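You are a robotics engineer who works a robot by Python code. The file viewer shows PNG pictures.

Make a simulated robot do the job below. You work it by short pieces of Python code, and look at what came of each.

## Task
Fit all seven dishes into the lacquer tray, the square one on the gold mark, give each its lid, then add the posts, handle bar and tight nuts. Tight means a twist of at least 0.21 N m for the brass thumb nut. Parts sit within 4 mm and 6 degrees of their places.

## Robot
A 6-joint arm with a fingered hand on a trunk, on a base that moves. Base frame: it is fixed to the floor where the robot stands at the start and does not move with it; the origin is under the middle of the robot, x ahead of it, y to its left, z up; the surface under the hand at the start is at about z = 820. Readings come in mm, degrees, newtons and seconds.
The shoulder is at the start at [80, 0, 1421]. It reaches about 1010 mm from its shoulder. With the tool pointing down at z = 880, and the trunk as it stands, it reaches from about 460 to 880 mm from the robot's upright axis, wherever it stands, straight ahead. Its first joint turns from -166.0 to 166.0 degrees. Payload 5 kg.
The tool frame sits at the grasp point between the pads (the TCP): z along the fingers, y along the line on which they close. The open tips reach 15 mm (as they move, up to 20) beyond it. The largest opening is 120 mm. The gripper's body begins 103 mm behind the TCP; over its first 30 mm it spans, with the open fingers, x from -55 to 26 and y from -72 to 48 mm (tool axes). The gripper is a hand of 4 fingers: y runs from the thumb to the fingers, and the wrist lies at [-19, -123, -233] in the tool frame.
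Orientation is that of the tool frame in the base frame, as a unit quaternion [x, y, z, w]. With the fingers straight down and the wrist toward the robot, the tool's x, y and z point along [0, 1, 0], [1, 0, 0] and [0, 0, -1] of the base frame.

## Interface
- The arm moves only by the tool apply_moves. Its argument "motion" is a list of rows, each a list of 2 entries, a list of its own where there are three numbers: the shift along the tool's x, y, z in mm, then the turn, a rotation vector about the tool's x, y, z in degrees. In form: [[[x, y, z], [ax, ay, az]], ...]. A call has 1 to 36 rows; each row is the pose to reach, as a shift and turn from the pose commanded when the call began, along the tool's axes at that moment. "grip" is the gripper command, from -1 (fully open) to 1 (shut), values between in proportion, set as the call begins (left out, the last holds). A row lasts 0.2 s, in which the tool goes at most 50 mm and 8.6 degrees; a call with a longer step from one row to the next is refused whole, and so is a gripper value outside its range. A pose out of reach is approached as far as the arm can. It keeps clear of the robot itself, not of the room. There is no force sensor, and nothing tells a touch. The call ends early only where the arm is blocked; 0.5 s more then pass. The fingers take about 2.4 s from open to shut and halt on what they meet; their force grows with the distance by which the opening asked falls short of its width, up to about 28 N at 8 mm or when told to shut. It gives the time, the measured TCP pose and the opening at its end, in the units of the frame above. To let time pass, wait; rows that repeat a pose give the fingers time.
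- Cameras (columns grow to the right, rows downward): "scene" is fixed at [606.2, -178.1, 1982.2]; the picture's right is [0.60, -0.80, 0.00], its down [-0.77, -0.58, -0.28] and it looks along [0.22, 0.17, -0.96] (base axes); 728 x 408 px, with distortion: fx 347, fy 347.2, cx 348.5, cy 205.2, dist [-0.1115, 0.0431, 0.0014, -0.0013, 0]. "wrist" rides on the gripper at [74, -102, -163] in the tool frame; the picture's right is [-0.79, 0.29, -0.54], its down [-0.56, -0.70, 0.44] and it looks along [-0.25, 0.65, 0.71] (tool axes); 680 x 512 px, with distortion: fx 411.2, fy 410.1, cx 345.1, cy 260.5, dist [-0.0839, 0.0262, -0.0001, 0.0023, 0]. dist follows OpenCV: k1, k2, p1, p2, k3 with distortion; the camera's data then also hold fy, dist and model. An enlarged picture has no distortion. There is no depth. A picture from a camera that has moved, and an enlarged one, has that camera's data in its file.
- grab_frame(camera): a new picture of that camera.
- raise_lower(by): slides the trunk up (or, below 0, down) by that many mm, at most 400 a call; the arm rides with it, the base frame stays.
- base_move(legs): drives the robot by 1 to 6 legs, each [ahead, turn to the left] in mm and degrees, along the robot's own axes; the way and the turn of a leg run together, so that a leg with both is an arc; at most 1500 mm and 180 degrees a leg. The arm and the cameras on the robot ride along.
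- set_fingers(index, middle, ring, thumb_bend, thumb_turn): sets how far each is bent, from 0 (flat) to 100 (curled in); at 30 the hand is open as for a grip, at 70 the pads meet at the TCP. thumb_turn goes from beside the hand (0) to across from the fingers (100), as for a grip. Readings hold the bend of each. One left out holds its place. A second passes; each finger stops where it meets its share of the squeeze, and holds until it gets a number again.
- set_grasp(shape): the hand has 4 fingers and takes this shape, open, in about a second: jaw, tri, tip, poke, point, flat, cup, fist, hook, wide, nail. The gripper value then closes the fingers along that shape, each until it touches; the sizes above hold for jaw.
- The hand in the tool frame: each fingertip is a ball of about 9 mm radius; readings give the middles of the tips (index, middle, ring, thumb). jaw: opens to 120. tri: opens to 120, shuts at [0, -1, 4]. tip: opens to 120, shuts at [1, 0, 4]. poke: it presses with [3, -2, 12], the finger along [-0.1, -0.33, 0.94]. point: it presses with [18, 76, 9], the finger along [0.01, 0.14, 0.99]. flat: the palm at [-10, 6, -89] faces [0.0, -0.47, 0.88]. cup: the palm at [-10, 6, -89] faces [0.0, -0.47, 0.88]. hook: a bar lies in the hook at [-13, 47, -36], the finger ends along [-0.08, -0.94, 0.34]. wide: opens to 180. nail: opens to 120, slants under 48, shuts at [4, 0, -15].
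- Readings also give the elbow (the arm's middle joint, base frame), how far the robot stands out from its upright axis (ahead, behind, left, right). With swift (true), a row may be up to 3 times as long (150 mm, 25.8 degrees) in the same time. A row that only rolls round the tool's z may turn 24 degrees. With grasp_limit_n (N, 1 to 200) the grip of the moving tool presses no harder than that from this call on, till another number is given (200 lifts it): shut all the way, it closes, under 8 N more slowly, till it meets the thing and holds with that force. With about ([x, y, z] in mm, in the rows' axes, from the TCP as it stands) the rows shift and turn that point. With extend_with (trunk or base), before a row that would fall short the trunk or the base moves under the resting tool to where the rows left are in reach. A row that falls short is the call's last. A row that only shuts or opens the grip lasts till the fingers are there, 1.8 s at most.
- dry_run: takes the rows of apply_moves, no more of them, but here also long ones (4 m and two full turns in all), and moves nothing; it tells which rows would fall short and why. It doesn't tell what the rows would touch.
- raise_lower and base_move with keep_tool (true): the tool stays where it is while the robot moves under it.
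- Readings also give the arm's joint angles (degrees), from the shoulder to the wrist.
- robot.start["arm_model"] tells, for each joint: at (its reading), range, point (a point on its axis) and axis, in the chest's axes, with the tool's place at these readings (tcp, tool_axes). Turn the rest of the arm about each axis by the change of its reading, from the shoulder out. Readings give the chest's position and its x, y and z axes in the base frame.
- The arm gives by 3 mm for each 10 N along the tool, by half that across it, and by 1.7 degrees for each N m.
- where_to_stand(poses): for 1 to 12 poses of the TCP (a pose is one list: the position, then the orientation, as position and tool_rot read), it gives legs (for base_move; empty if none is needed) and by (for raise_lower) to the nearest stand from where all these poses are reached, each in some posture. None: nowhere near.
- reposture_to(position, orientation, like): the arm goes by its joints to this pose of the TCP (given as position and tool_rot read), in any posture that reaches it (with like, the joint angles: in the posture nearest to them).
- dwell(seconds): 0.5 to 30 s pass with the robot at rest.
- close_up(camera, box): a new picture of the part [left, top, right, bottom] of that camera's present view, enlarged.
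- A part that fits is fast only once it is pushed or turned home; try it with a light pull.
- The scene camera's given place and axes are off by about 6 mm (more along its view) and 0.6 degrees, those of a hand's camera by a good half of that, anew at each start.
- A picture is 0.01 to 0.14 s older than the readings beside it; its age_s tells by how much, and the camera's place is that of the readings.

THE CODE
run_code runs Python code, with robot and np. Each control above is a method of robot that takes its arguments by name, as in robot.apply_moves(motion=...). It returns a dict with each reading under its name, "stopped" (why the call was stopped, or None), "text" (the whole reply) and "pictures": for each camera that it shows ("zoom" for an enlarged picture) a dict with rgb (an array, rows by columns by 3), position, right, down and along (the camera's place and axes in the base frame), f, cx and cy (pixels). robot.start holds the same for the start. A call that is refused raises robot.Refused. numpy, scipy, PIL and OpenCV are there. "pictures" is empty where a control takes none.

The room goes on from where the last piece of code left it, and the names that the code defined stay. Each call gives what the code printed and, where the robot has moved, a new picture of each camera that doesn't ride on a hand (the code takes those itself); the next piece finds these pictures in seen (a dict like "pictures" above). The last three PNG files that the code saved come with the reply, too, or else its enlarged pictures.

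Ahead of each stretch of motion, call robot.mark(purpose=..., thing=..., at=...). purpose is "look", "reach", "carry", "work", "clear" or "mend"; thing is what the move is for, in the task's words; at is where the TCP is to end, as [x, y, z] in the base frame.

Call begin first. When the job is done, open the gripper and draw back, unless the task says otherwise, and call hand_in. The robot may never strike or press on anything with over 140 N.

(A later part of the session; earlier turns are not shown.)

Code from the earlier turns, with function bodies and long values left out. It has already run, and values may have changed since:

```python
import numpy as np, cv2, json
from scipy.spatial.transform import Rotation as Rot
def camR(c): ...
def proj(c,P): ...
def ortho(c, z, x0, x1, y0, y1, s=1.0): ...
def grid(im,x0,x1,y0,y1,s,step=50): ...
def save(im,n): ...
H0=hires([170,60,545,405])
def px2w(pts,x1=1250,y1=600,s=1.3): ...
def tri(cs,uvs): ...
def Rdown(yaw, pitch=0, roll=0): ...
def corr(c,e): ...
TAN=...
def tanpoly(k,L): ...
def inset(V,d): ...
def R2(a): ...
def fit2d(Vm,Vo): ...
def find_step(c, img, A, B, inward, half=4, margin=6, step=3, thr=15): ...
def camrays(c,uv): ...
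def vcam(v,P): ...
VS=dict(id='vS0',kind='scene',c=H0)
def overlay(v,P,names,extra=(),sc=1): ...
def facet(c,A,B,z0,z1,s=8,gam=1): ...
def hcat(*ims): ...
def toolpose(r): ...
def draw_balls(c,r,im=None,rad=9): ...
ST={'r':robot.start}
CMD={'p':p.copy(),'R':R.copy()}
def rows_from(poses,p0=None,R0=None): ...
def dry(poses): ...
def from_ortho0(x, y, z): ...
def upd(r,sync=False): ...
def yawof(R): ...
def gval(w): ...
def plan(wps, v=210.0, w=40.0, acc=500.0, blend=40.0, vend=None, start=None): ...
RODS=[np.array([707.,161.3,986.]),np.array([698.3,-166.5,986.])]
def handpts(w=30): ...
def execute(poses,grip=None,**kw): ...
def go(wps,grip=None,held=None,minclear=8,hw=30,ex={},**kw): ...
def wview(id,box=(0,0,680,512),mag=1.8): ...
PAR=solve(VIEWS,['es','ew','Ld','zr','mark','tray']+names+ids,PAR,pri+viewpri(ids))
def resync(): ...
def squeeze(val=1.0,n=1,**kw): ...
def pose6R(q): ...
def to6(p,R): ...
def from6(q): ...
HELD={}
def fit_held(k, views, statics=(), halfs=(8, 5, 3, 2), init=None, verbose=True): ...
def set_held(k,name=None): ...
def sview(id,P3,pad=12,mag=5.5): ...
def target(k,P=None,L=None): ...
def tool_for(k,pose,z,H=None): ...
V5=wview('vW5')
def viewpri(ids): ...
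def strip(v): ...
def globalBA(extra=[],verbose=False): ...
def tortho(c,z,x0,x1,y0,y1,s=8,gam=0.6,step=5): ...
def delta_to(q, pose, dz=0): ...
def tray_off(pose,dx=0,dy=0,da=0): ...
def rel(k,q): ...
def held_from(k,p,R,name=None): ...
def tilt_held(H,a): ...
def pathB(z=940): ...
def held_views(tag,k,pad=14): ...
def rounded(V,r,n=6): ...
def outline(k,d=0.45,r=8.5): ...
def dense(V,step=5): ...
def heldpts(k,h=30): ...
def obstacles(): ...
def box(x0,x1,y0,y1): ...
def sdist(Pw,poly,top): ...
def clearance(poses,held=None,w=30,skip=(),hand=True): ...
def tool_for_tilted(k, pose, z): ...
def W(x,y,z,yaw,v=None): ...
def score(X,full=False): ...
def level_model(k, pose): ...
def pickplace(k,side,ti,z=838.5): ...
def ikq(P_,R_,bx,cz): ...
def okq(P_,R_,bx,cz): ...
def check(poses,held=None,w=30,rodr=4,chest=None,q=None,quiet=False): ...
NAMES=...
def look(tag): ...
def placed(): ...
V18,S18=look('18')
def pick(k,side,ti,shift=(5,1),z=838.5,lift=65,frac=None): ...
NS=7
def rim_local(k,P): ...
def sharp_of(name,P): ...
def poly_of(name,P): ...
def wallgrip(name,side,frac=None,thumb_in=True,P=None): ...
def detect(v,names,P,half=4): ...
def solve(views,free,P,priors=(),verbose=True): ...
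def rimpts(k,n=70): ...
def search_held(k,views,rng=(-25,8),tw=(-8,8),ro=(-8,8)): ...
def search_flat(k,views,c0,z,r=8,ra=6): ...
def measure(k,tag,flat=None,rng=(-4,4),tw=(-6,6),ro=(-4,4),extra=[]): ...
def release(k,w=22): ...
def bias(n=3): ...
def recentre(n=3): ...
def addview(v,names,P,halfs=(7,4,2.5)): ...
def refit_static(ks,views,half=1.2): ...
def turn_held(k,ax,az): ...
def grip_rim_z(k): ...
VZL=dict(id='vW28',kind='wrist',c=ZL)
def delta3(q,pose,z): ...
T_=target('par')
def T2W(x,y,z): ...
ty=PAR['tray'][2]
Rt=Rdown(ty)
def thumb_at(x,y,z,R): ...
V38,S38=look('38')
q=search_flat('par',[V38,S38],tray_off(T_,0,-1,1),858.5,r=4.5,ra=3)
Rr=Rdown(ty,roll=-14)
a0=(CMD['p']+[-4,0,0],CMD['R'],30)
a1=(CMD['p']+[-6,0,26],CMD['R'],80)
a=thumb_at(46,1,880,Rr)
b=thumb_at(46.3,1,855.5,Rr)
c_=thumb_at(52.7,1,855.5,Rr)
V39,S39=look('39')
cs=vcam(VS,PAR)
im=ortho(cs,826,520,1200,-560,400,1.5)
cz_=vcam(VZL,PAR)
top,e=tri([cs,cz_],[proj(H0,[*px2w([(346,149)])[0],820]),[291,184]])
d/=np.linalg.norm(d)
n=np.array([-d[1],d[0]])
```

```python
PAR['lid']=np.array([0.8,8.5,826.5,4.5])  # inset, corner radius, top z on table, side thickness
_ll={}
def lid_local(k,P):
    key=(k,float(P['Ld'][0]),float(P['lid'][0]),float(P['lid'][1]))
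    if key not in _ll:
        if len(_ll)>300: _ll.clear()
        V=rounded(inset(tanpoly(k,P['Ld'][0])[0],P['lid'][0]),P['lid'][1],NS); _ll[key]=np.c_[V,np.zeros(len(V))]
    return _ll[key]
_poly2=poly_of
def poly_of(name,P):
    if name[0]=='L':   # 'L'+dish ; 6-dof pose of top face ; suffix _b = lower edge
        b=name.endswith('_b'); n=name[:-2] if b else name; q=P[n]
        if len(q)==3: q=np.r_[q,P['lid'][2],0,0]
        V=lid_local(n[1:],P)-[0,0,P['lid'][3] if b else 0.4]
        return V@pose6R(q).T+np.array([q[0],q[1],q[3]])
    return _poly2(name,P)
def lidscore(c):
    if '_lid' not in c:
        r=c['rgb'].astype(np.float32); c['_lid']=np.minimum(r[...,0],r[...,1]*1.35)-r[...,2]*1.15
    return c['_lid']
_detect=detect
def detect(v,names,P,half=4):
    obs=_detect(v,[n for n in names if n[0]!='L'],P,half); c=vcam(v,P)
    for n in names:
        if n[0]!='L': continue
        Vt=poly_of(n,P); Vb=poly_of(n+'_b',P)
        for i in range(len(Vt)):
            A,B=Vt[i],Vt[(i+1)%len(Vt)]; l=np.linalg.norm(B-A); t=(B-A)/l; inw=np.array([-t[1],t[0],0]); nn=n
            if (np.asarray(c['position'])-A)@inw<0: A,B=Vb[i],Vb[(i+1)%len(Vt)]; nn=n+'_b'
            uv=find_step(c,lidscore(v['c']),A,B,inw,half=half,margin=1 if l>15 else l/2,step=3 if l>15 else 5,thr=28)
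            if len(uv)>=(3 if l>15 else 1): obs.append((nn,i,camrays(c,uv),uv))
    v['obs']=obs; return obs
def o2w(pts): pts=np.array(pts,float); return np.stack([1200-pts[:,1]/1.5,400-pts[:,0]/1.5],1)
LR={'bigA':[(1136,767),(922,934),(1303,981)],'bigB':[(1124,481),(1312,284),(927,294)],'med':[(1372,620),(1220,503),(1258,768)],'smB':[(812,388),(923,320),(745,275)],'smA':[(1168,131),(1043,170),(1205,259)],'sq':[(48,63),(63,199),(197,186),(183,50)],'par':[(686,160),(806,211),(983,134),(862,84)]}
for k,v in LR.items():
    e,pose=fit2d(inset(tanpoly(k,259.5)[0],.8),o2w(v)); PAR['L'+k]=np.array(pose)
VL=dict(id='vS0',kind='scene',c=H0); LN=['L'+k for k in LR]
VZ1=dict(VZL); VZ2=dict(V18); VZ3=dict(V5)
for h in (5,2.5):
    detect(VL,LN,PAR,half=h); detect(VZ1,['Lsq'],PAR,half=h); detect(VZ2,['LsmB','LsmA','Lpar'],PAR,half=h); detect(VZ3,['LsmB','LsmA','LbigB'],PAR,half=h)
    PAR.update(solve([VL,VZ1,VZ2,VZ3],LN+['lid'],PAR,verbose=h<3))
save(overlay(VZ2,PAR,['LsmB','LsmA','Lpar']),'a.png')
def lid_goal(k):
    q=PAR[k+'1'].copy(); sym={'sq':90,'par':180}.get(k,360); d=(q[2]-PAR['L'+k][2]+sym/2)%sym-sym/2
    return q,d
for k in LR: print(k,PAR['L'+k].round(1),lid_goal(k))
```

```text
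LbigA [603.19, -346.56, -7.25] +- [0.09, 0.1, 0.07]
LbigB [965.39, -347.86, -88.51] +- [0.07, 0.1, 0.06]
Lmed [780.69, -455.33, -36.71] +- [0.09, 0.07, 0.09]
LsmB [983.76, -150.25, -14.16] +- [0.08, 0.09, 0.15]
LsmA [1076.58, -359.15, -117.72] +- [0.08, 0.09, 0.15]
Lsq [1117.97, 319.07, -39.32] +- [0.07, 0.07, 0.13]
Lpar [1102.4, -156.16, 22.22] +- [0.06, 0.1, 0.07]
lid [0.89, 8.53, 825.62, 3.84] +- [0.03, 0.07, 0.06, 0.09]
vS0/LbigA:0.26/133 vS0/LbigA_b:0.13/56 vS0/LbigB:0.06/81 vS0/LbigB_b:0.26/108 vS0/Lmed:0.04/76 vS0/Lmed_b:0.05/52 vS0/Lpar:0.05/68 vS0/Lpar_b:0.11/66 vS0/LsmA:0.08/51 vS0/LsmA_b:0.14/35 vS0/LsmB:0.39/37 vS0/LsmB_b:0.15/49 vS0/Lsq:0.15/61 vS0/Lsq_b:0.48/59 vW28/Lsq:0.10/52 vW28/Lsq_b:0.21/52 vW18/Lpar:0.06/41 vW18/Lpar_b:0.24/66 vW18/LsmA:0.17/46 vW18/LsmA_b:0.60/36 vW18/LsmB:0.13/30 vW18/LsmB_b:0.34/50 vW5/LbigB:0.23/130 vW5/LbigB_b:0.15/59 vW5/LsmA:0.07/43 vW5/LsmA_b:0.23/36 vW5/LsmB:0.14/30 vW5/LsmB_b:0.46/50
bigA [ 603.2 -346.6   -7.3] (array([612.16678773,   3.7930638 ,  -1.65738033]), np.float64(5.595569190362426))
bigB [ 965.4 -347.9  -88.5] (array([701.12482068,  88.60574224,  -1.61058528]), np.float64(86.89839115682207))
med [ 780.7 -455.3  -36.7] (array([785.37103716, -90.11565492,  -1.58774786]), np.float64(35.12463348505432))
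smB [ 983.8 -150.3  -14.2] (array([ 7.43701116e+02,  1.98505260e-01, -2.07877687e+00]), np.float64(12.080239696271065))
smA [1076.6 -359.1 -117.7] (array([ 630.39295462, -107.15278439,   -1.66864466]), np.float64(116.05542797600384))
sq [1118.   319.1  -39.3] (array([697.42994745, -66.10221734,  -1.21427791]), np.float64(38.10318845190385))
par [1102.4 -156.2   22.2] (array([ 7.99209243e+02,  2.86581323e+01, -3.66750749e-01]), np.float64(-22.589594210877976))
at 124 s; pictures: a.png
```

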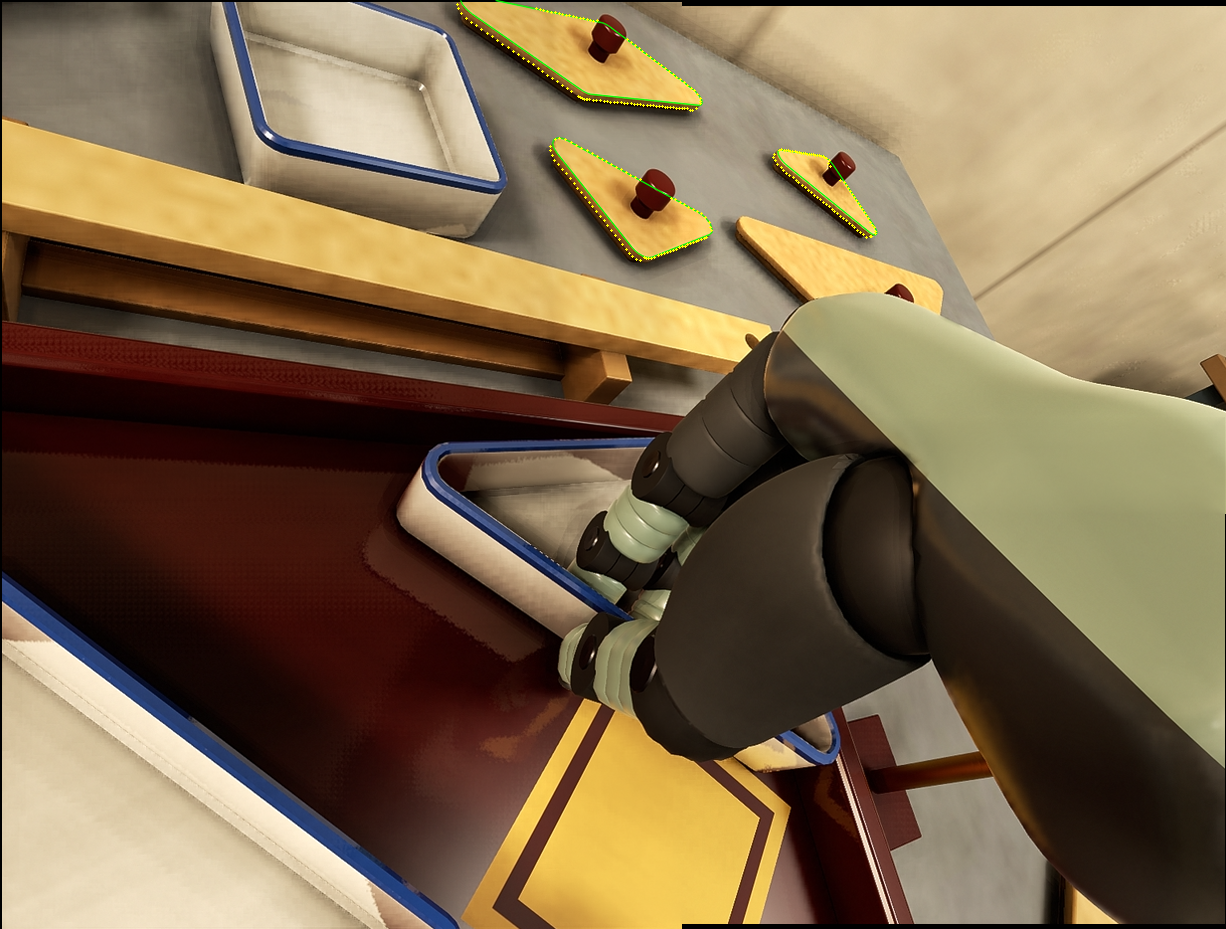

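```python
def knob_local(k):
    V=tanpoly(k,PAR['Ld'][0])[0]
    if len(V)==4: return np.zeros(2)
    w=np.array([np.linalg.norm(V[(i+1)%3]-V[(i+2)%3]) for i in range(3)]); return w@V/w.sum()
def knob_xy(k,q): return np.array(q[:2])+R2(q[2])@knob_local(k)
for k in LR:
    kx=knob_xy(k,PAR['L'+k]); uv=proj(cs,[*kx,846.5])[0]; x0,y0=int(uv[0]),int(uv[1]); sub=H0['rgb'][y0-30:y0+31,x0-30:x0+31].copy()
    th_=np.linspace(0,2*np.pi,40); c=proj(cs,np.c_[kx+8.8*np.c_[np.cos(th_),np.sin(th_)],np.full(40,846)])-[x0-30,y0-30]
    sub=cv2.resize(sub,None,fx=3,fy=3,interpolation=cv2.INTER_CUBIC); cv2.polylines(sub,[(((c+.5)*3-.5)*16).astype(np.int32)],True,(0,255,0),1,cv2.LINE_AA,4)
    globals().setdefault('_s',[]).append(sub)
save(hcat(*_s),'a.png'); del _s
HP=handpts(30)
def rodclr(p,R):
    Wp=p+HP[:,:3]@R.T; return min((np.hypot(np.hypot(*(Wp[:,:2]-rd[:2]).T),np.maximum(Wp[:,2]-rd[2],0))-HP[:,3]-4).min() for rd in RODS)
def okq(P_,R_,bx,cz):
    q,e=ikq(P_,R_,bx,cz); return e<.5 and q[2]>24 and q[4]>-112 and q[1]>-14
for bx,cz in ((279,1400),(279,1350),(279,1450),(200,1420)):
    print(bx,cz)
    for k in LR:
        q,d=lid_goal(k); a=knob_xy(k,PAR['L'+k]); b=knob_xy(k,q); 
        for dd in ([d] if k!='sq' else [d,d-90]):
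            pk=[y for y in range(-100,101,10) if okq(np.r_[a,845],Rdown(y),bx,cz)]
            pl=[y for y in range(-100,101,10) if okq(np.r_[b,884],Rdown(y+dd),bx,cz) and okq(np.r_[b,915],Rdown(y+dd),bx,cz) and rodclr(np.r_[b,884],Rdown(y+dd))>12]
            print('  ',k,round(dd),'pick',pk[:1],pk[-1:],'both',[y for y in pk if y in pl], 'placeonly',pl if not set(pk)&set(pl) else '')
```

```text
279 1400
   bigA 6 pick [-100] [30] both [] placeonly []
   bigB 87 pick [-100] [30] both [-40, -30, -20] placeonly 
   med 35 pick [-100] [50] both [-100, -90, -80, -70, -60, -50, -40, -30, -20, -10, 0, 10, 20] placeonly 
   smB 12 pick [-100] [70] both [-70, -60, -50, -40, 0, 10, 20, 30, 40, 50] placeonly 
   smA 116 pick [] [] both [] placeonly [-80]
   sq 38 pick [] [] both [] placeonly [-100, -10, 0, 10]
   sq -52 pick [] [] both [] placeonly [-20, -10, 80, 90, 100]
   par -23 pick [-60] [20] both [-40, -30, -20, -10, 0, 10, 20] placeonly 
279 1350
   bigA 6 pick [-100] [20] both [] placeonly []
   bigB 87 pick [-100] [40] both [-60, -50, -40, -30] placeonly 
   med 35 pick [-100] [60] both [-100, -90, -80, -70, -60, -50, -40, -30, -20, -10, 0] placeonly 
   smB 12 pick [-100] [90] both [-60, -50, -40, -30, -20, -10, 0, 10, 20, 30] placeonly 
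   smA 116 pick [-50] [-20] both [] placeonly []
   sq 38 pick [] [] both [] placeonly [-90, -30, -20, -10]
   sq -52 pick [] [] both [] placeonly [0, 60, 70, 80]
   par -23 pick [-70] [30] both [-20, -10, 0, 10, 20, 30] placeonly 
279 1450
   bigA 6 pick [-100] [40] both [] placeonly []
   bigB 87 pick [-100] [20] both [-30, -20, -10, 0] placeonly 
   med 35 pick [-100] [30] both [-100, -90, -80, -70, -60, -50, -40, -30, -20, -10, 0, 10, 20, 30] placeonly 
   smB 12 pick [-100] [60] both [-80, -70, -60, -50, 10, 20, 30, 40, 50, 60] placeonly 
   smA 116 pick [] [] both [] placeonly [-70]
   sq 38 pick [] [] both [] placeonly [-10, 0, 10, 20]
   sq -52 pick [] [] both [] placeonly [-30, -20, 80, 90, 100]
   par -23 pick [-40] [0] both [-40, -30, -20, -10, 0] placeonly 
200 1420
   bigA 6 pick [-100] [50] both [-70, -60, 30, 40, 50] placeonly 
   bigB 87 pick [-70] [0] both [-70, -60, -50, -40, -30, -20, -10] placeonly 
   med 35 pick [-100] [20] both [-100, -90, -80, -70, -60, -50, -40, -30, -20, -10, 0, 10, 20] placeonly 
   smB 12 pick [-80] [40] both [-80, -70, -60, -50, -40, -30, -20, -10, 0, 10, 20, 30, 40] placeonly 
   smA 116 pick [] [] both [] placeonly [-100, -90, -80, -70]
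   sq 38 pick [] [] both [] placeonly [-100, -90, -80, -70, -60, -50, -40, -30, -20, -10, 0, 10, 20]
   sq -52 pick [] [] both [] placeonly [-20, -10, 0, 10, 20, 30, 40, 50, 60, 70, 80, 90, 100]
   par -23 pick [] [] both [] placeonly [-50, -40, -30, -20, -10, 0, 10, 20, 30, 40, 50, 60, 70, 80, 90, 100]
at 124 s; pictures: a.png
```

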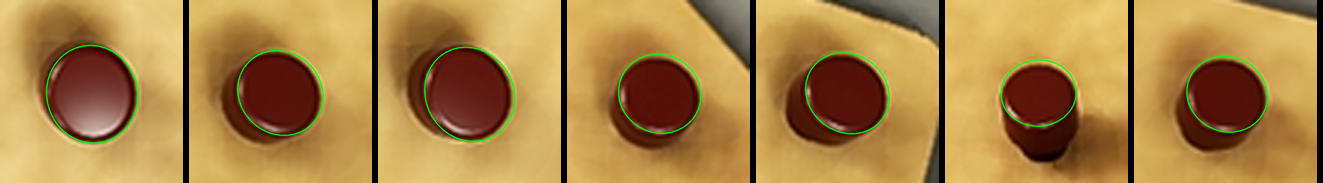

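```python
LNAME={'sq':'square lid','par':'parallelogram lid','smB':'small triangular lid','smA':'second small triangular lid','med':'medium triangular lid','bigB':'large triangular lid (far)','bigA':'large triangular lid (near)'}
ka=knob_xy('sq',PAR['Lsq'])
for cz in (1290,1310,1330):
    print(cz,[(y,ikq(np.r_[ka,845],Rdown(y),279,cz)[0][2].round(),round(ikq(np.r_[ka,845],Rdown(y),279,cz)[1],1)) for y in (0,10,20,30)])
robot.mark(purpose='clear',thing=NAMES['smB'],at=[790.,20.,915.])
go([(CMD['p']+[-3,0,1],CMD['R'],30),(CMD['p']+[-3,0,25],CMD['R'],90),W(800,25,915,2)],blend=6,hw=18)
recentre(1)
robot.mark(purpose='reach',thing=LNAME['sq'],at=[float(ka[0]),float(ka[1]),845.])
r=upd(robot.set_grasp(shape='tri')); print(r['fingertips'],r['bend'])
```

```text
1290 [(0, np.float64(36.0), np.float64(0.0)), (10, np.float64(39.0), np.float64(0.0)), (20, np.float64(38.0), np.float64(0.0)), (30, np.float64(35.0), np.float64(0.0))]
1310 [(0, np.float64(31.0), np.float64(0.0)), (10, np.float64(34.0), np.float64(0.0)), (20, np.float64(34.0), np.float64(0.0)), (30, np.float64(30.0), np.float64(0.0))]
1330 [(0, np.float64(24.0), np.float64(0.0)), (10, np.float64(28.0), np.float64(0.0)), (20, np.float64(28.0), np.float64(0.0)), (30, np.float64(22.0), np.float64(0.0))]
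check n=5 ikerr=0.0 rodclear=30 elbowclear=165 qmin=[ -8. -10. 125. -17. -87.  -2.] qmax=[ -0.  -3. 128.   1. -79.   3.] dq=8
   armclear 118
t=125.7 p=[799.3  26.6 914.4] yaw=2.27 err=[-0.7  1.6 -0.6] [0.08 0.08 0.27] w=13.9 chest=[279.8, 0.9, 1399.7] q=[-0.2, -3.5, 0.0, 127.1, 1.3, -86.7, -1.7] stopped=None
bias [-0.7  1.6 -0.6]
t=126.6 p=[799.1  26.6 914.1] yaw=2.11 err=[-0.2  0.  -0.3] [-0.   -0.    0.11] w=114.2 chest=[279.8, 0.8, 1399.7] q=[-0.2, -3.6, 0.0, 127.2, 1.2, -86.6, -1.7] stopped=None
[[10.8, 68.8, 4.1], [-11.8, 68.4, 5.7], [-32.7, -8.2, -58.9], [0.4, -69.1, 2.0]] [30.0, 30.0, 92.0, 34.0, 98.0]
at 127 s; pictures: scene
```

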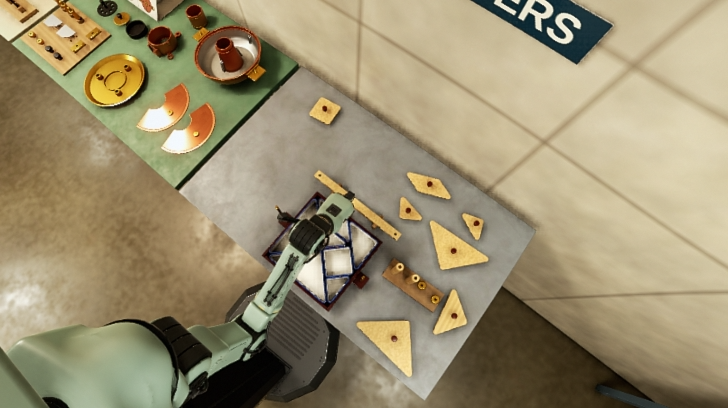

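```python
def handpts(w=30):
    pts=[]
    def cap(a,b,r):
        a=np.array(a,float);b=np.array(b,float)
        for t in np.linspace(0,1,max(2,int(np.linalg.norm(b-a)/8))): pts.append([*(a+t*(b-a)),r])
    h=w/2+9
    for x in (11,-12,-36):
        if x>-30: cap([x,h,5],[x,0.55*h+35,-50],10.5); cap([x,0.55*h+35,-50],[x,35,-100],13)
        else: cap([x,-8,-59],[x,20,-45],12); cap([x,20,-45],[x,35,-100],13)
        cap([x+4,35,-100],[x,-50,-150],20); cap([x-3,35,-100],[x-3,-50,-150],20)
    cap([0,-h,4],[2,-0.55*h-28,-50],11); cap([2,-0.55*h-28,-50],[2,-50,-120],24)
    cap([-19,-60,-150],[-19,-123,-233],42); cap([-19,-123,-233],[-19,-123,-234],65)
    cap([74,-102,-168],[74,-103,-169],26); cap([74,-102,-175],[0,-100,-200],15)
    return np.array(pts)
KOFF=np.array([-0.3,1.5,0])
Rg=Rdown(10); pg=np.r_[ka,845]-Rg@KOFF
go([W(930,130,950,6),([pg[0],pg[1],968],Rg)],grip=gval(34))
upd(robot.raise_lower(by=-85),sync=True); print(ST['r']['fingertips'])
def lid_in_tool(k,tag,extra=[]):
    V=wview('vW'+tag); addview(V,['L'+k]+extra,PAR,halfs=(5,2.5)); return V
V40=lid_in_tool('sq','40')
def circ(c,r,z): th_=np.linspace(0,2*np.pi,24,endpoint=False); return np.c_[np.array(c[:2])+r*np.c_[np.cos(th_),np.sin(th_)],np.full(24,z)]
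save(overlay(V40,PAR,['Lsq'],[circ(ka,8.8,846)]),'a.png')
```

```text
check n=13 ikerr=0.0 rodclear=84 elbowclear=131 qmin=[-24.  -2.  43.  -9. -88.  -1.] qmax=[ -2.  55. 126.   0. -61.  15.] dq=11
   armclear 69
t=129.7 p=[1116.2  319.1  968.8] yaw=9.98 err=[-0.2 -0.   0.8] [-0.1   0.24 -0.02] w=32.7 chest=[278.7, 0.4, 1400.0] q=[-23.5, 55.0, 0.0, 42.2, -9.3, -61.5, 15.4] stopped=None
t=131.3 p=[1114.5  317.3  885.2] yaw=9.82 err=[0. 0. 0.] [0. 0. 0.] w=32.7 chest=[278.9, 0.3, 1316.0] q=[-23.5, 54.9, 0.0, 42.2, -9.3, -61.3, 15.5] stopped=None
[[11.3, 25.0, 3.9], [-12.5, 25.4, 4.4], [-33.1, -7.9, -65.4], [-0.1, -26.6, 4.5]]
vW40 [-1.74  0.34 -0.09 -0.02 -0.21 -0.28] 106
at 131 s; pictures: scene, a.png
```

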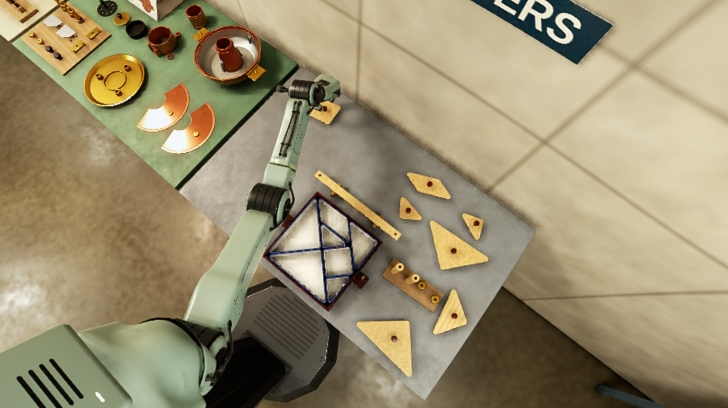

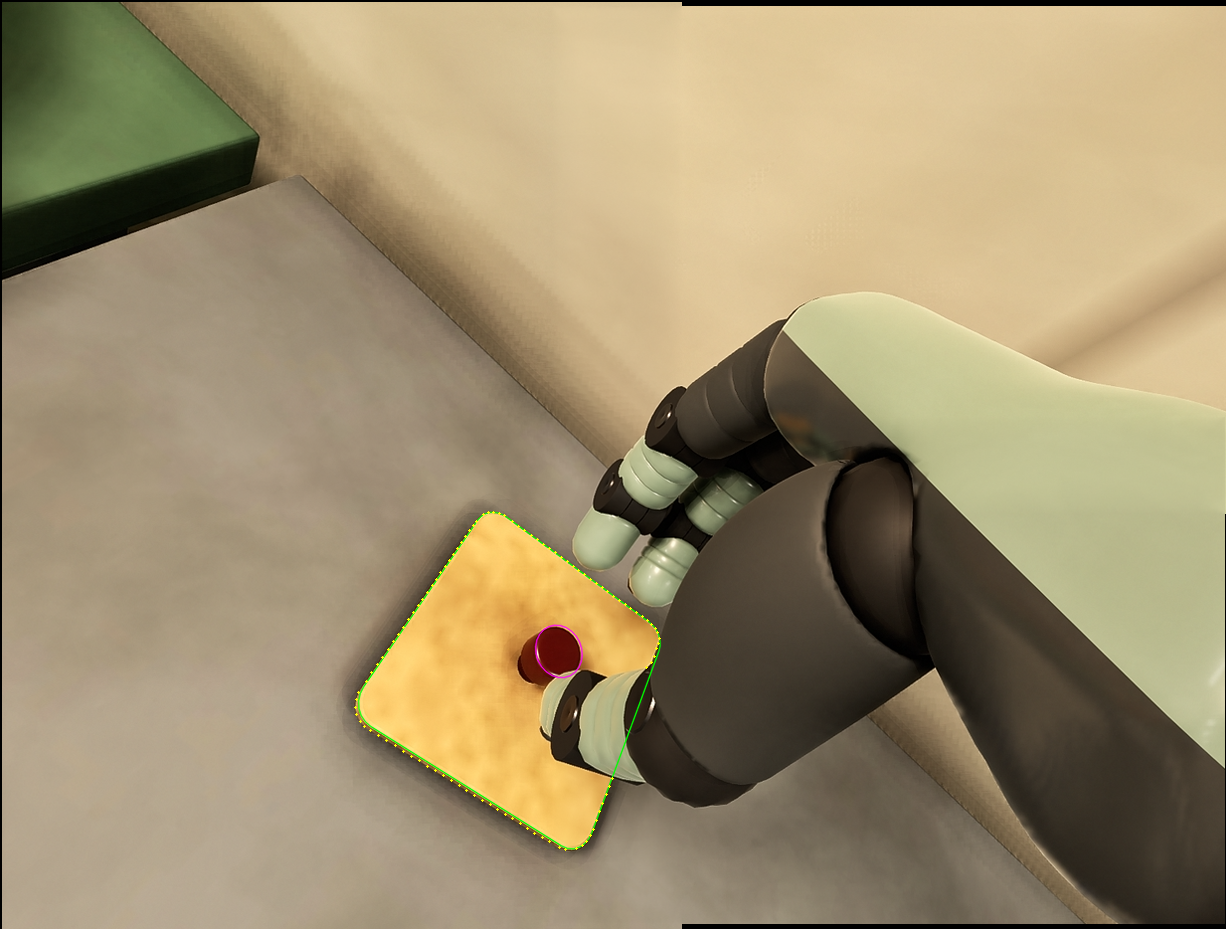

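```python
S40=sview('vS40',poly_of('tray',PAR),pad=6); refit_static(['bigA','bigB','med','smA','sq','smB','par'],[S40],half=1.0)
def true_tool(V):
    c1=vcam(V,PAR); c0=corr(V['c'],PAR['ew']); D=camR(c1).T@camR(c0); p,R=toolpose(V['r'])
    return D@(p-c0['position'])+c1['position'],D@R
def sync_to(V):
    p,R=true_tool(V); print('cmd->true',(p-CMD['p']).round(1),Rot.from_matrix(R@CMD['R'].T).as_rotvec(degrees=True).round(2)); CMD['p']=p
sync_to(V40)
pg=np.r_[ka,844.5]-Rg@KOFF
go([(pg+[0,0,20],Rg),(pg,Rg)],v=80,blend=5)
squeeze(n=4,grasp_limit_n=16)
def set_lid(k):
    tp,tR=toolpose(ST['r']); q=PAR['L'+k]; p,R=from6(np.r_[q[:3],PAR['lid'][2],0,0]); HELD['L'+k]=(tR.T@(p-tp),tR.T@R)
set_lid('sq')
V41=wview('vW41'); save(V41['c']['rgb'],'a.png'); save(tortho(vcam(S40,PAR),858,-150,150,-150,150,s=3,step=20),'b.png')
```

```text
bigA [-1.56  0.83 -0.03] 189
bigB [-1.51  1.45  0.03] 189
med [ 1.2  -1.58  0.08] 110
smA [-1.81 -1.47 -0.07] 86
sq [-0.83 -1.76  0.5 ] 120
smB [ 0.18  0.94 -0.36] 86
par [ 0.72 -1.58  1.22] 117
cmd->true [-0.7  0.7 -0.7] [ 0.08 -0.19 -0.28]
check n=3 ikerr=0.0 rodclear=259 elbowclear=228 qmin=[-24.  55.  34. -10. -59.  16.] qmax=[-24.  56.  41.  -9. -54.  17.] dq=4
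   armclear 55
t=132.4 p=[1118.8  320.6  845.7] yaw=10.39 err=[2.4 1.5 1.2] [0.16 0.01 0.39] w=32.8 chest=[278.7, 0.1, 1316.0] q=[-23.5, 56.8, 0.0, 31.8, -9.8, -52.7, 16.6] stopped=None
t=133.7 p=[1119.   320.4  846.3] yaw=10.39 err=[2.6 1.3 1.8] [ 0.18 -0.15  0.39] w=7.2 chest=[279.0, 0.2, 1315.9] q=[-23.4, 56.8, 0.0, 31.9, -9.8, -52.7, 16.6] stopped=None
[[11.8, 5.8, 5.1], [-10.9, 8.5, 5.2], [-33.1, -7.9, -65.4], [0.2, -22.2, 3.8]] [70.0, 69.0, 95.0, 63.0, 100.0]
at 134 s; pictures: scene, a.png, b.png
```

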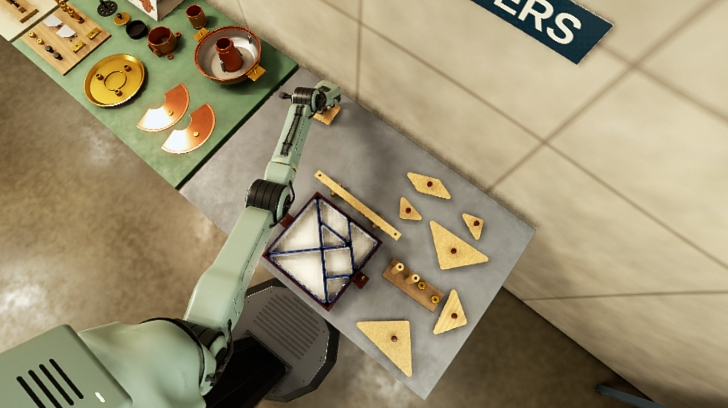

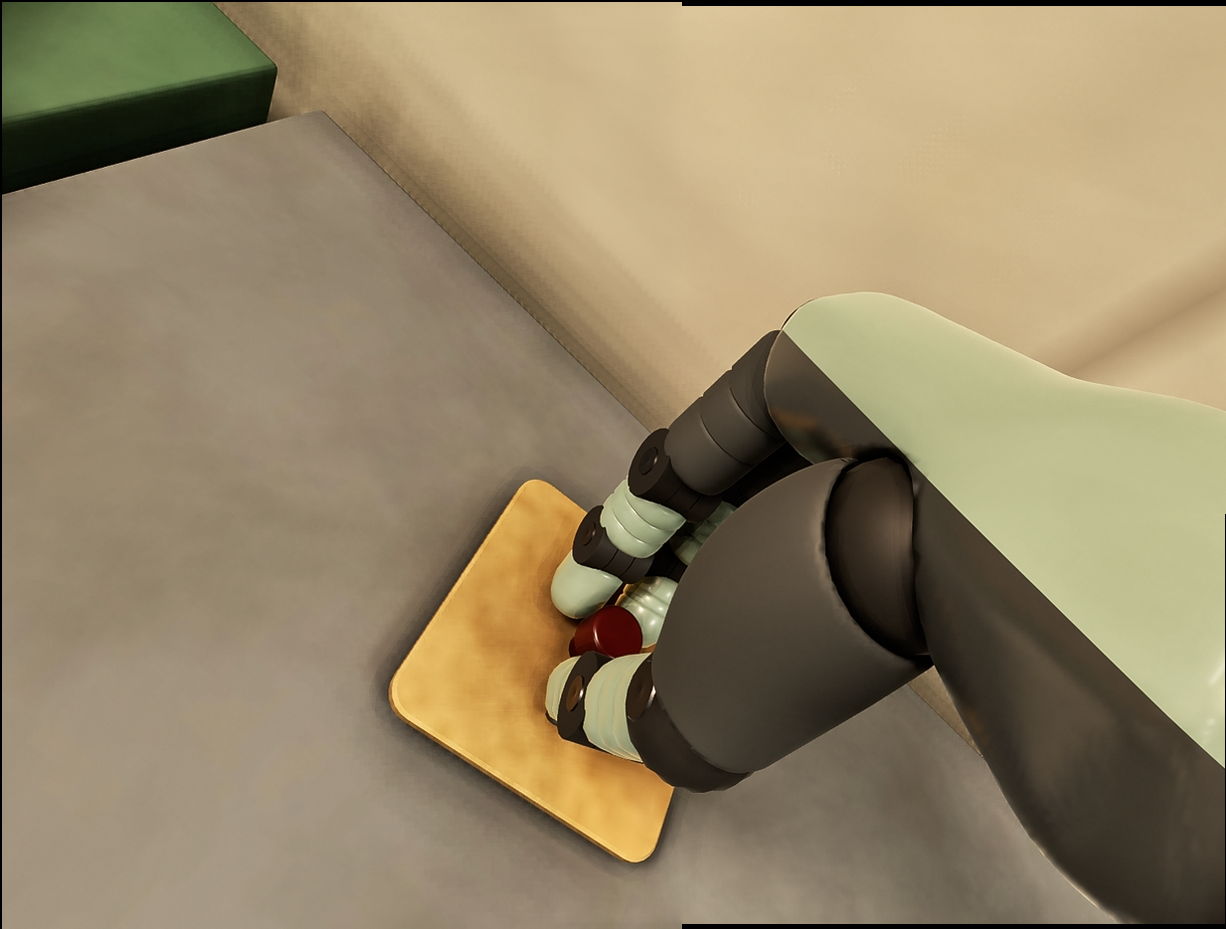

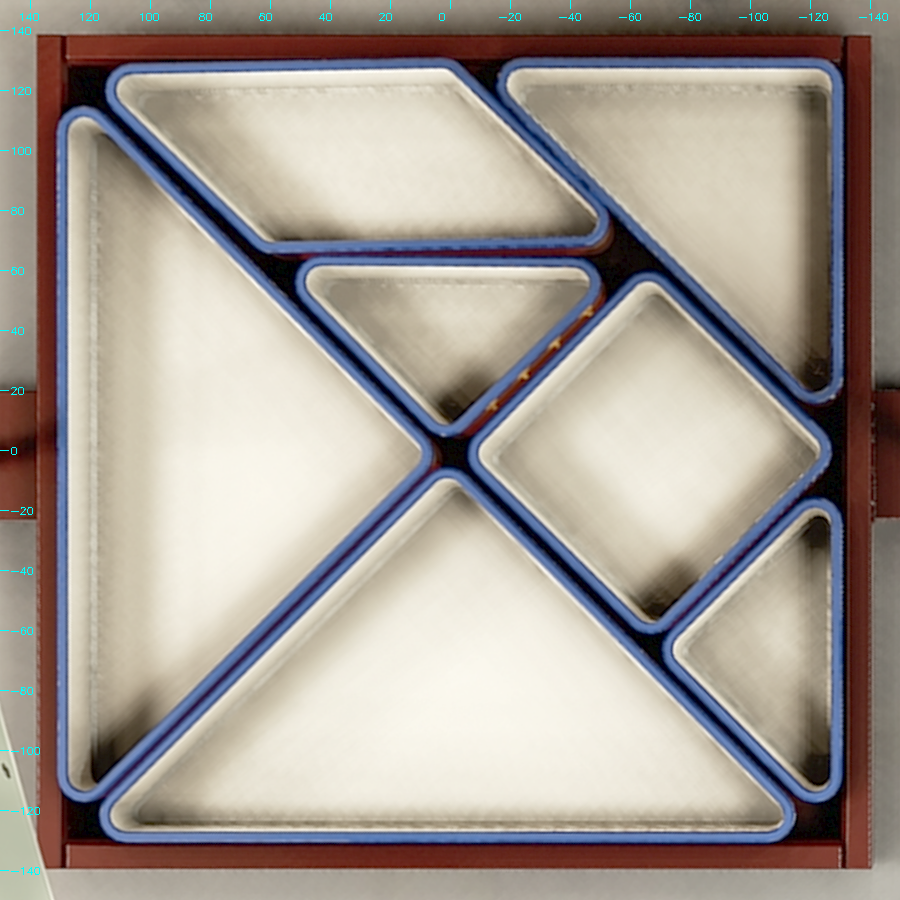

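```python
kb=knob_xy('sq',PAR['sq1'])
robot.mark(purpose='carry',thing=LNAME['sq'],at=[float(kb[0]),float(kb[1]),884.])
upd(robot.raise_lower(by=100),sync=True); print(ST['r']['fingertips'])
def lidpts(k):
    V=dense(lid_local(k,PAR)[:,:2],5); V2=dense(outline(k,5,4),5)
    Pp=np.r_[np.c_[V,np.zeros(len(V))],np.c_[V,np.full(len(V),-4.5)],np.c_[V2,np.full(len(V2),-10)]]; H=HELD['L'+k]
    return np.c_[Pp@H[1].T+H[0],np.full(len(Pp),0.3)]
def fit_lid(k,views,statics=(),halfs=(7,4,2.5,1.5),init=None,pri_=(6,6,8,4,5,5)):
    n='L'+k; tp,tR=toolpose(ST['r'])
    PAR[n]=to6(tp+tR@HELD[n][0],tR@HELD[n][1]) if init is None else np.array(init,float)
    q0=PAR[n].copy(); ids=[v['id'] for v in views if v['kind']=='wrist']
    for i in ids: PAR.setdefault(i,np.zeros(6))
    for h in halfs:
        for v in views:
            o=detect(v,list(statics),PAR,half=min(h,2.5)) if v['kind']=='wrist' else []
            v['obs']=detect(v,[n],PAR,half=h)+o
        PAR.update(solve(views,[n]+ids,PAR,viewpri(ids)+[lambda Q:(Q[n]-q0)/np.array(pri_)],verbose=h==halfs[-1]))
    p,R=from6(PAR[n]); HELD[n]=(tR.T@(p-tp),tR.T@R); return PAR[n]
tp,tR=toolpose(ST['r'])
V42=wview('vW42'); S42=sview('vS42',tp+lidpts('sq')[:,:3]@tR.T,pad=8)
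fit_lid('sq',[V42,S42])
save(overlay(V42,PAR,['Lsq']),'a.png'); save(overlay(S42,PAR,['Lsq']),'b.png')
```

```text
t=135.5 p=[1119.8  320.7  944. ] yaw=10.39 err=[0. 0. 0.] [0. 0. 0.] w=6.9 chest=[279.1, 0.2, 1414.4] q=[-23.5, 56.6, 0.0, 32.1, -9.8, -52.8, 16.5] stopped=None
[[10.5, 5.1, 5.6], [-9.9, 10.2, 5.0], [-31.7, -4.4, -77.7], [-0.1, -19.2, 3.1]]
Lsq [1116.72, 318.46, -40.48, 922.67, -1.85, 1.18] +- [0.37, 0.33, 0.17, 0.75, 0.35, 0.22]
vW42 [-0.72, 1.05, -0.37, 0.08, 0.07, -0.0] +- [0.55, 0.42, 0.68, 0.11, 0.11, 0.12]
vW42/Lsq:0.03/19 vW42/Lsq_b:0.03/57 vS42/Lsq:0.12/14 vS42/Lsq_b:0.04/56
at 136 s; pictures: scene, a.png, b.png
```

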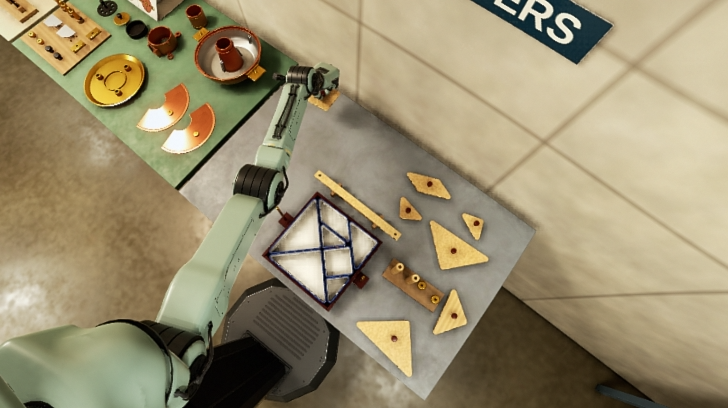

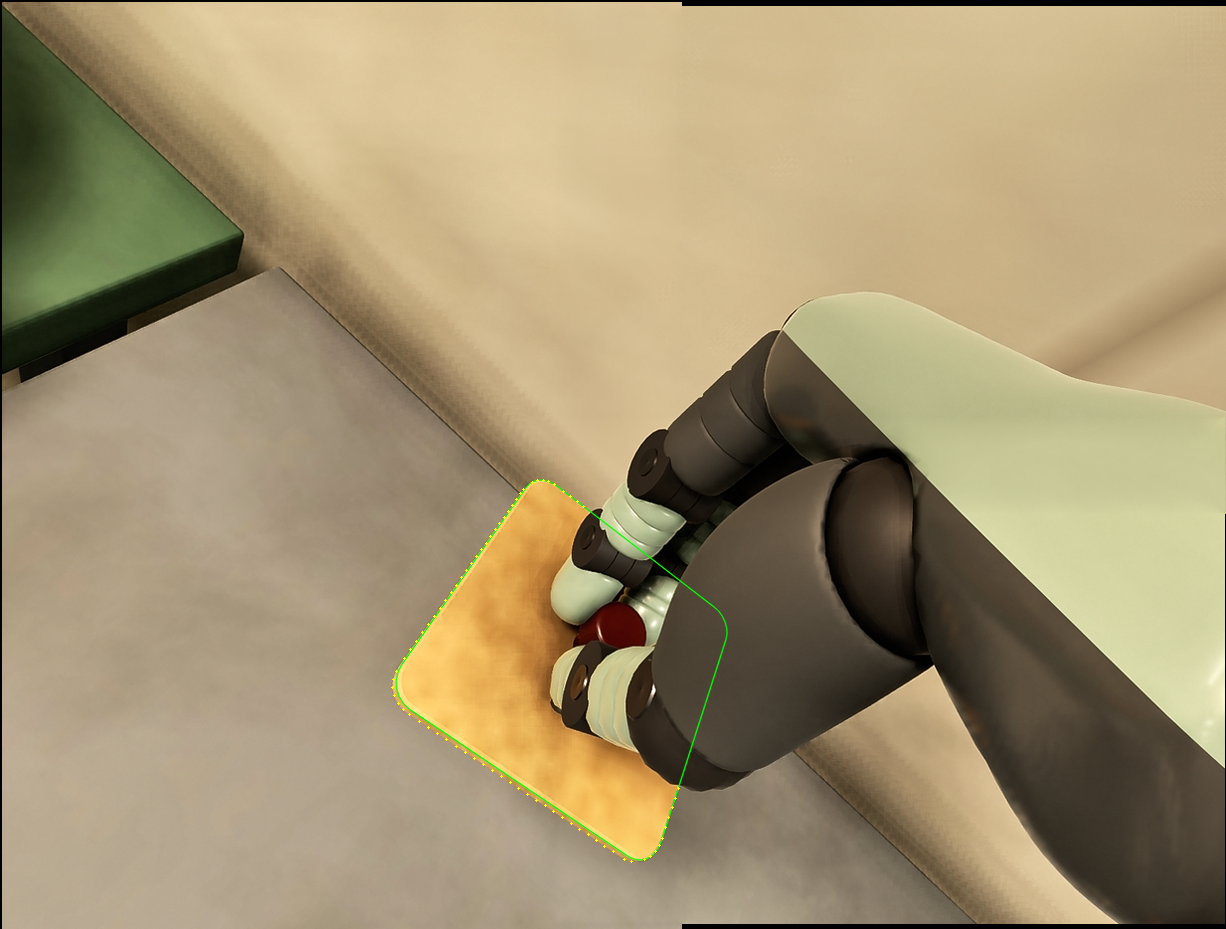

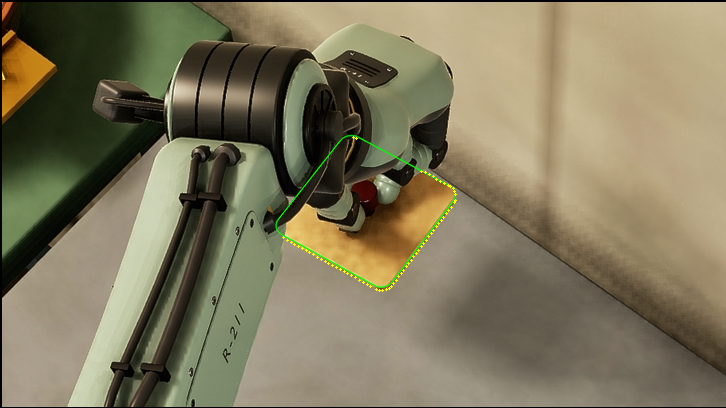

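```python
LIDS_ON=[]
def lid_tool(k,z,pose=None):
    q=(PAR[k+'1'] if pose is None else pose).copy(); sym={'sq':90,'par':180}.get(k,360)
    return tool_for('L'+k,q,z)
def open_rims(): return [k+'1' for k in TAN if k not in LIDS_ON]
def lid_rel(k):
    q=PAR['L'+k]; d=PAR[k+'1']; return np.r_[q[:2]-d[:2],(q[2]-d[2]+180)%360-180].round(2), q[3:].round(2)
def lid_measure(k,tag,statics=None,halfs=(5,3,2,1.5),init=None,pri_=(4,4,5,3,4,4)):
    V=wview('vW'+tag); S=sview('vS'+tag,poly_of(k+'1',PAR),pad=10)
    fit_lid(k,[V,S],open_rims() if statics is None else statics,halfs=halfs,init=init,pri_=pri_); print('LID rel',lid_rel(k),ST['r']['fingertips'])
    save(overlay(V,PAR,['L'+k]),'a.png'); save(overlay(S,PAR,['L'+k]),'b.png'); return V,S
hp=lidpts('sq'); pp,Rp=lid_tool('sq',877); print(pp,yawof(Rp))
wps=[W(950,130,935,25),([pp[0]+25,pp[1]+15,915],Rp),(pp,Rp,80)]
print(clearance(plan(wps,blend=20),hp,w=10))
go(wps,held=hp,hw=10,blend=20,v=200,acc=450)
V43,S43=lid_measure('sq','43')
```

```text
[698.51408435 -63.2372163  898.45342143] 49.68547294523941
{'par1': (15.9, 15), 'bar': (35.8, 11), 'bigB1': (17.2, 16), 'med1': (9.4, 16), 'smB1': (10.1, 16), 'wall': (18.8, 16), 'bigA1': (9.9, 16), 'sq1': (6.7, 16), 'smA1': (8.6, 16), 'floor': (38.7, 16)}
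check n=18 ikerr=0.0 rodclear=30 elbowclear=144 qmin=[ -23.   -4.   39.   -8. -108.  -66.] qmax=[ 33.  53. 122.  41. -56.  14.] dq=13
   armclear 81
t=139.6 p=[695.1 -62.9 898.2] yaw=49.47 err=[-3.4  0.3 -0.3] [ 0.36 -0.   -0.2 ] w=6.2 chest=[278.7, -0.1, 1414.4] q=[33.4, -4.4, 0.0, 121.6, 41.1, -108.1, -65.9] stopped=None
Lsq [696.78, -66.08, -1.78, 878.46, -0.64, 1.63] +- [0.11, 0.1, 0.16, 0.27, 0.26, 0.51]
vW43 [-0.55, 1.71, -0.11, 0.08, 0.01, 0.07] +- [0.22, 0.23, 0.11, 0.04, 0.04, 0.04]
vW43/Lsq:0.06/21 vW43/Lsq_b:0.08/56 vW43/bigA1:0.16/129 vW43/bigB1:0.12/172 vW43/med1:0.15/44 vW43/par1:0.05/61 vW43/smA1:0.15/49 vW43/smB1:0.05/26 vW43/sq1:0.08/34 vS43/Lsq:0.17/33 vS43/Lsq_b:0.11/15
LID rel (array([-0.68,  0.03, -0.62]), array([ 8.7846e+02, -6.4000e-01,  1.6300e+00])) [[10.5, 5.1, 5.6], [-11.9, 10.4, 5.6], [-31.7, -4.4, -77.7], [0.2, -18.1, 3.0]]
at 140 s; pictures: scene, a.png, b.png
```

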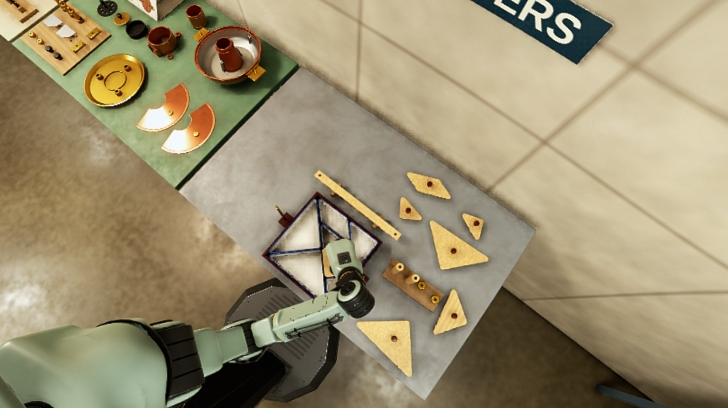

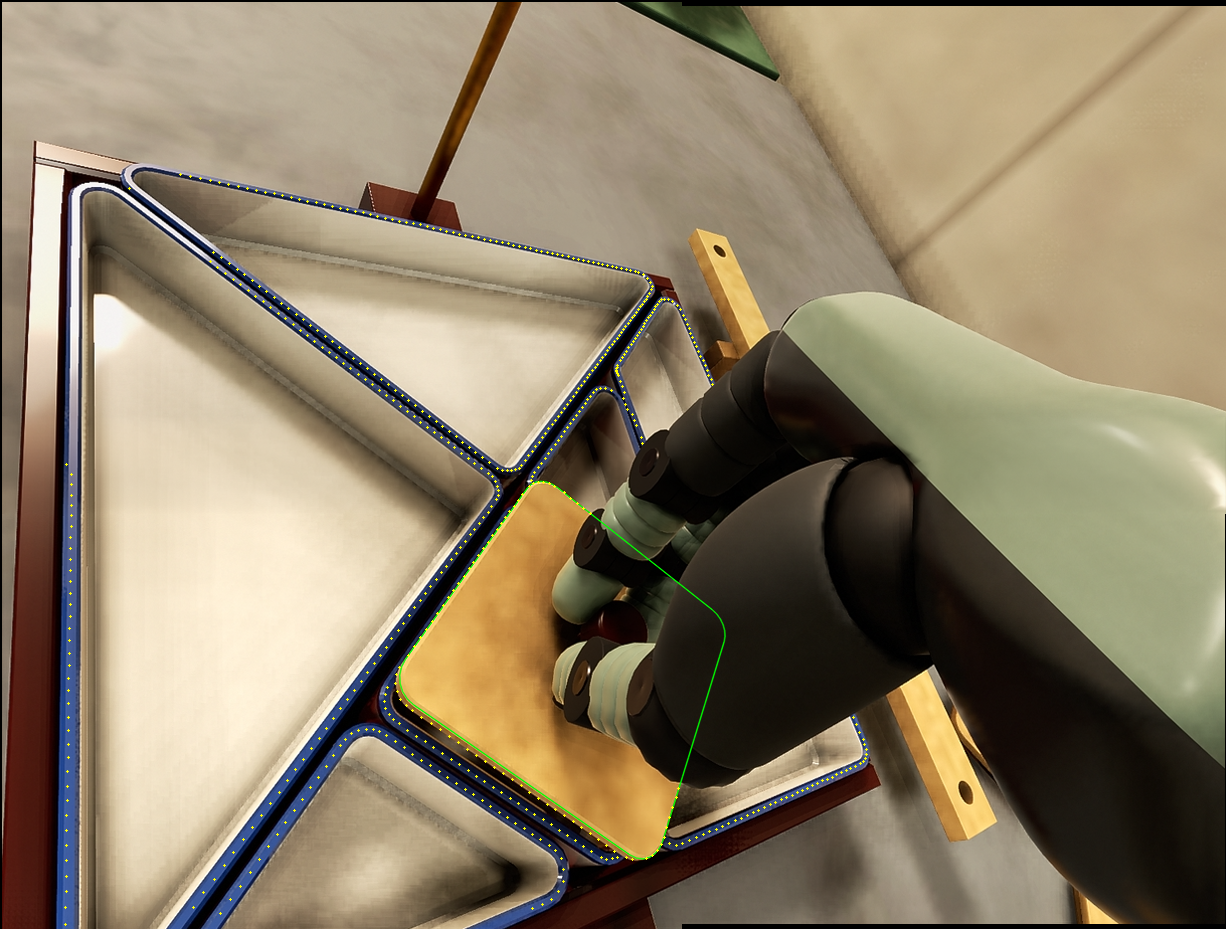

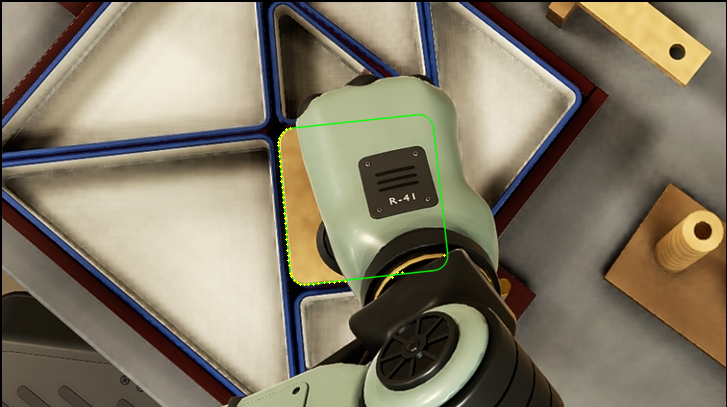

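```python
def lid_down(k,zf=862.5):
    q=PAR['L'+k]; d=PAR[k+'1']
    a=delta3(q,d,872.5); b=delta3(q,d,zf)
    go([a+(30,),b+(25,)],blend=2,w=15,hw=10)
    return np.r_[d,864.6,0,0]
q=lid_down('sq')
V44,S44=lid_measure('sq','44',init=q,halfs=(3,2,1.5))
```

```text
check n=7 ikerr=0.0 rodclear=17 elbowclear=182 qmin=[  33.   -5.  119.   41. -108.  -69.] qmax=[  34.   -4.  121.   42. -105.  -66.] dq=1
   armclear 85
t=141.5 p=[696.2 -64.3 884.9] yaw=49.95 err=[-2.4 -0.8  2.3] [ 0.04  0.16 -0.39] w=6.5 chest=[278.1, -0.4, 1415.5] q=[34.2, -5.6, 0.0, 119.7, 41.8, -105.4, -69.1] stopped=None
Lsq [698.48, -66.05, -0.82, 863.86, -0.01, -0.12] +- [0.11, 0.1, 0.15, 0.26, 0.25, 0.5]
vW44 [-0.03, 0.34, 0.71, 0.19, 0.33, -0.02] +- [0.2, 0.21, 0.11, 0.04, 0.04, 0.03]
vW44/Lsq:0.07/21 vW44/Lsq_b:0.02/56 vW44/bigA1:0.12/128 vW44/bigB1:0.07/186 vW44/med1:0.15/48 vW44/par1:0.07/59 vW44/smA1:0.22/49 vW44/smB1:0.07/35 vW44/sq1:0.81/2 vS44/Lsq:0.07/32 vS44/Lsq_b:0.23/20
LID rel (array([1.03, 0.06, 0.33]), array([ 8.6386e+02, -1.0000e-02, -1.2000e-01])) [[10.5, 5.1, 5.6], [-11.9, 10.4, 5.6], [-31.7, -4.4, -77.7], [0.2, -18.1, 3.0]]
at 142 s; pictures: scene, a.png, b.png
```

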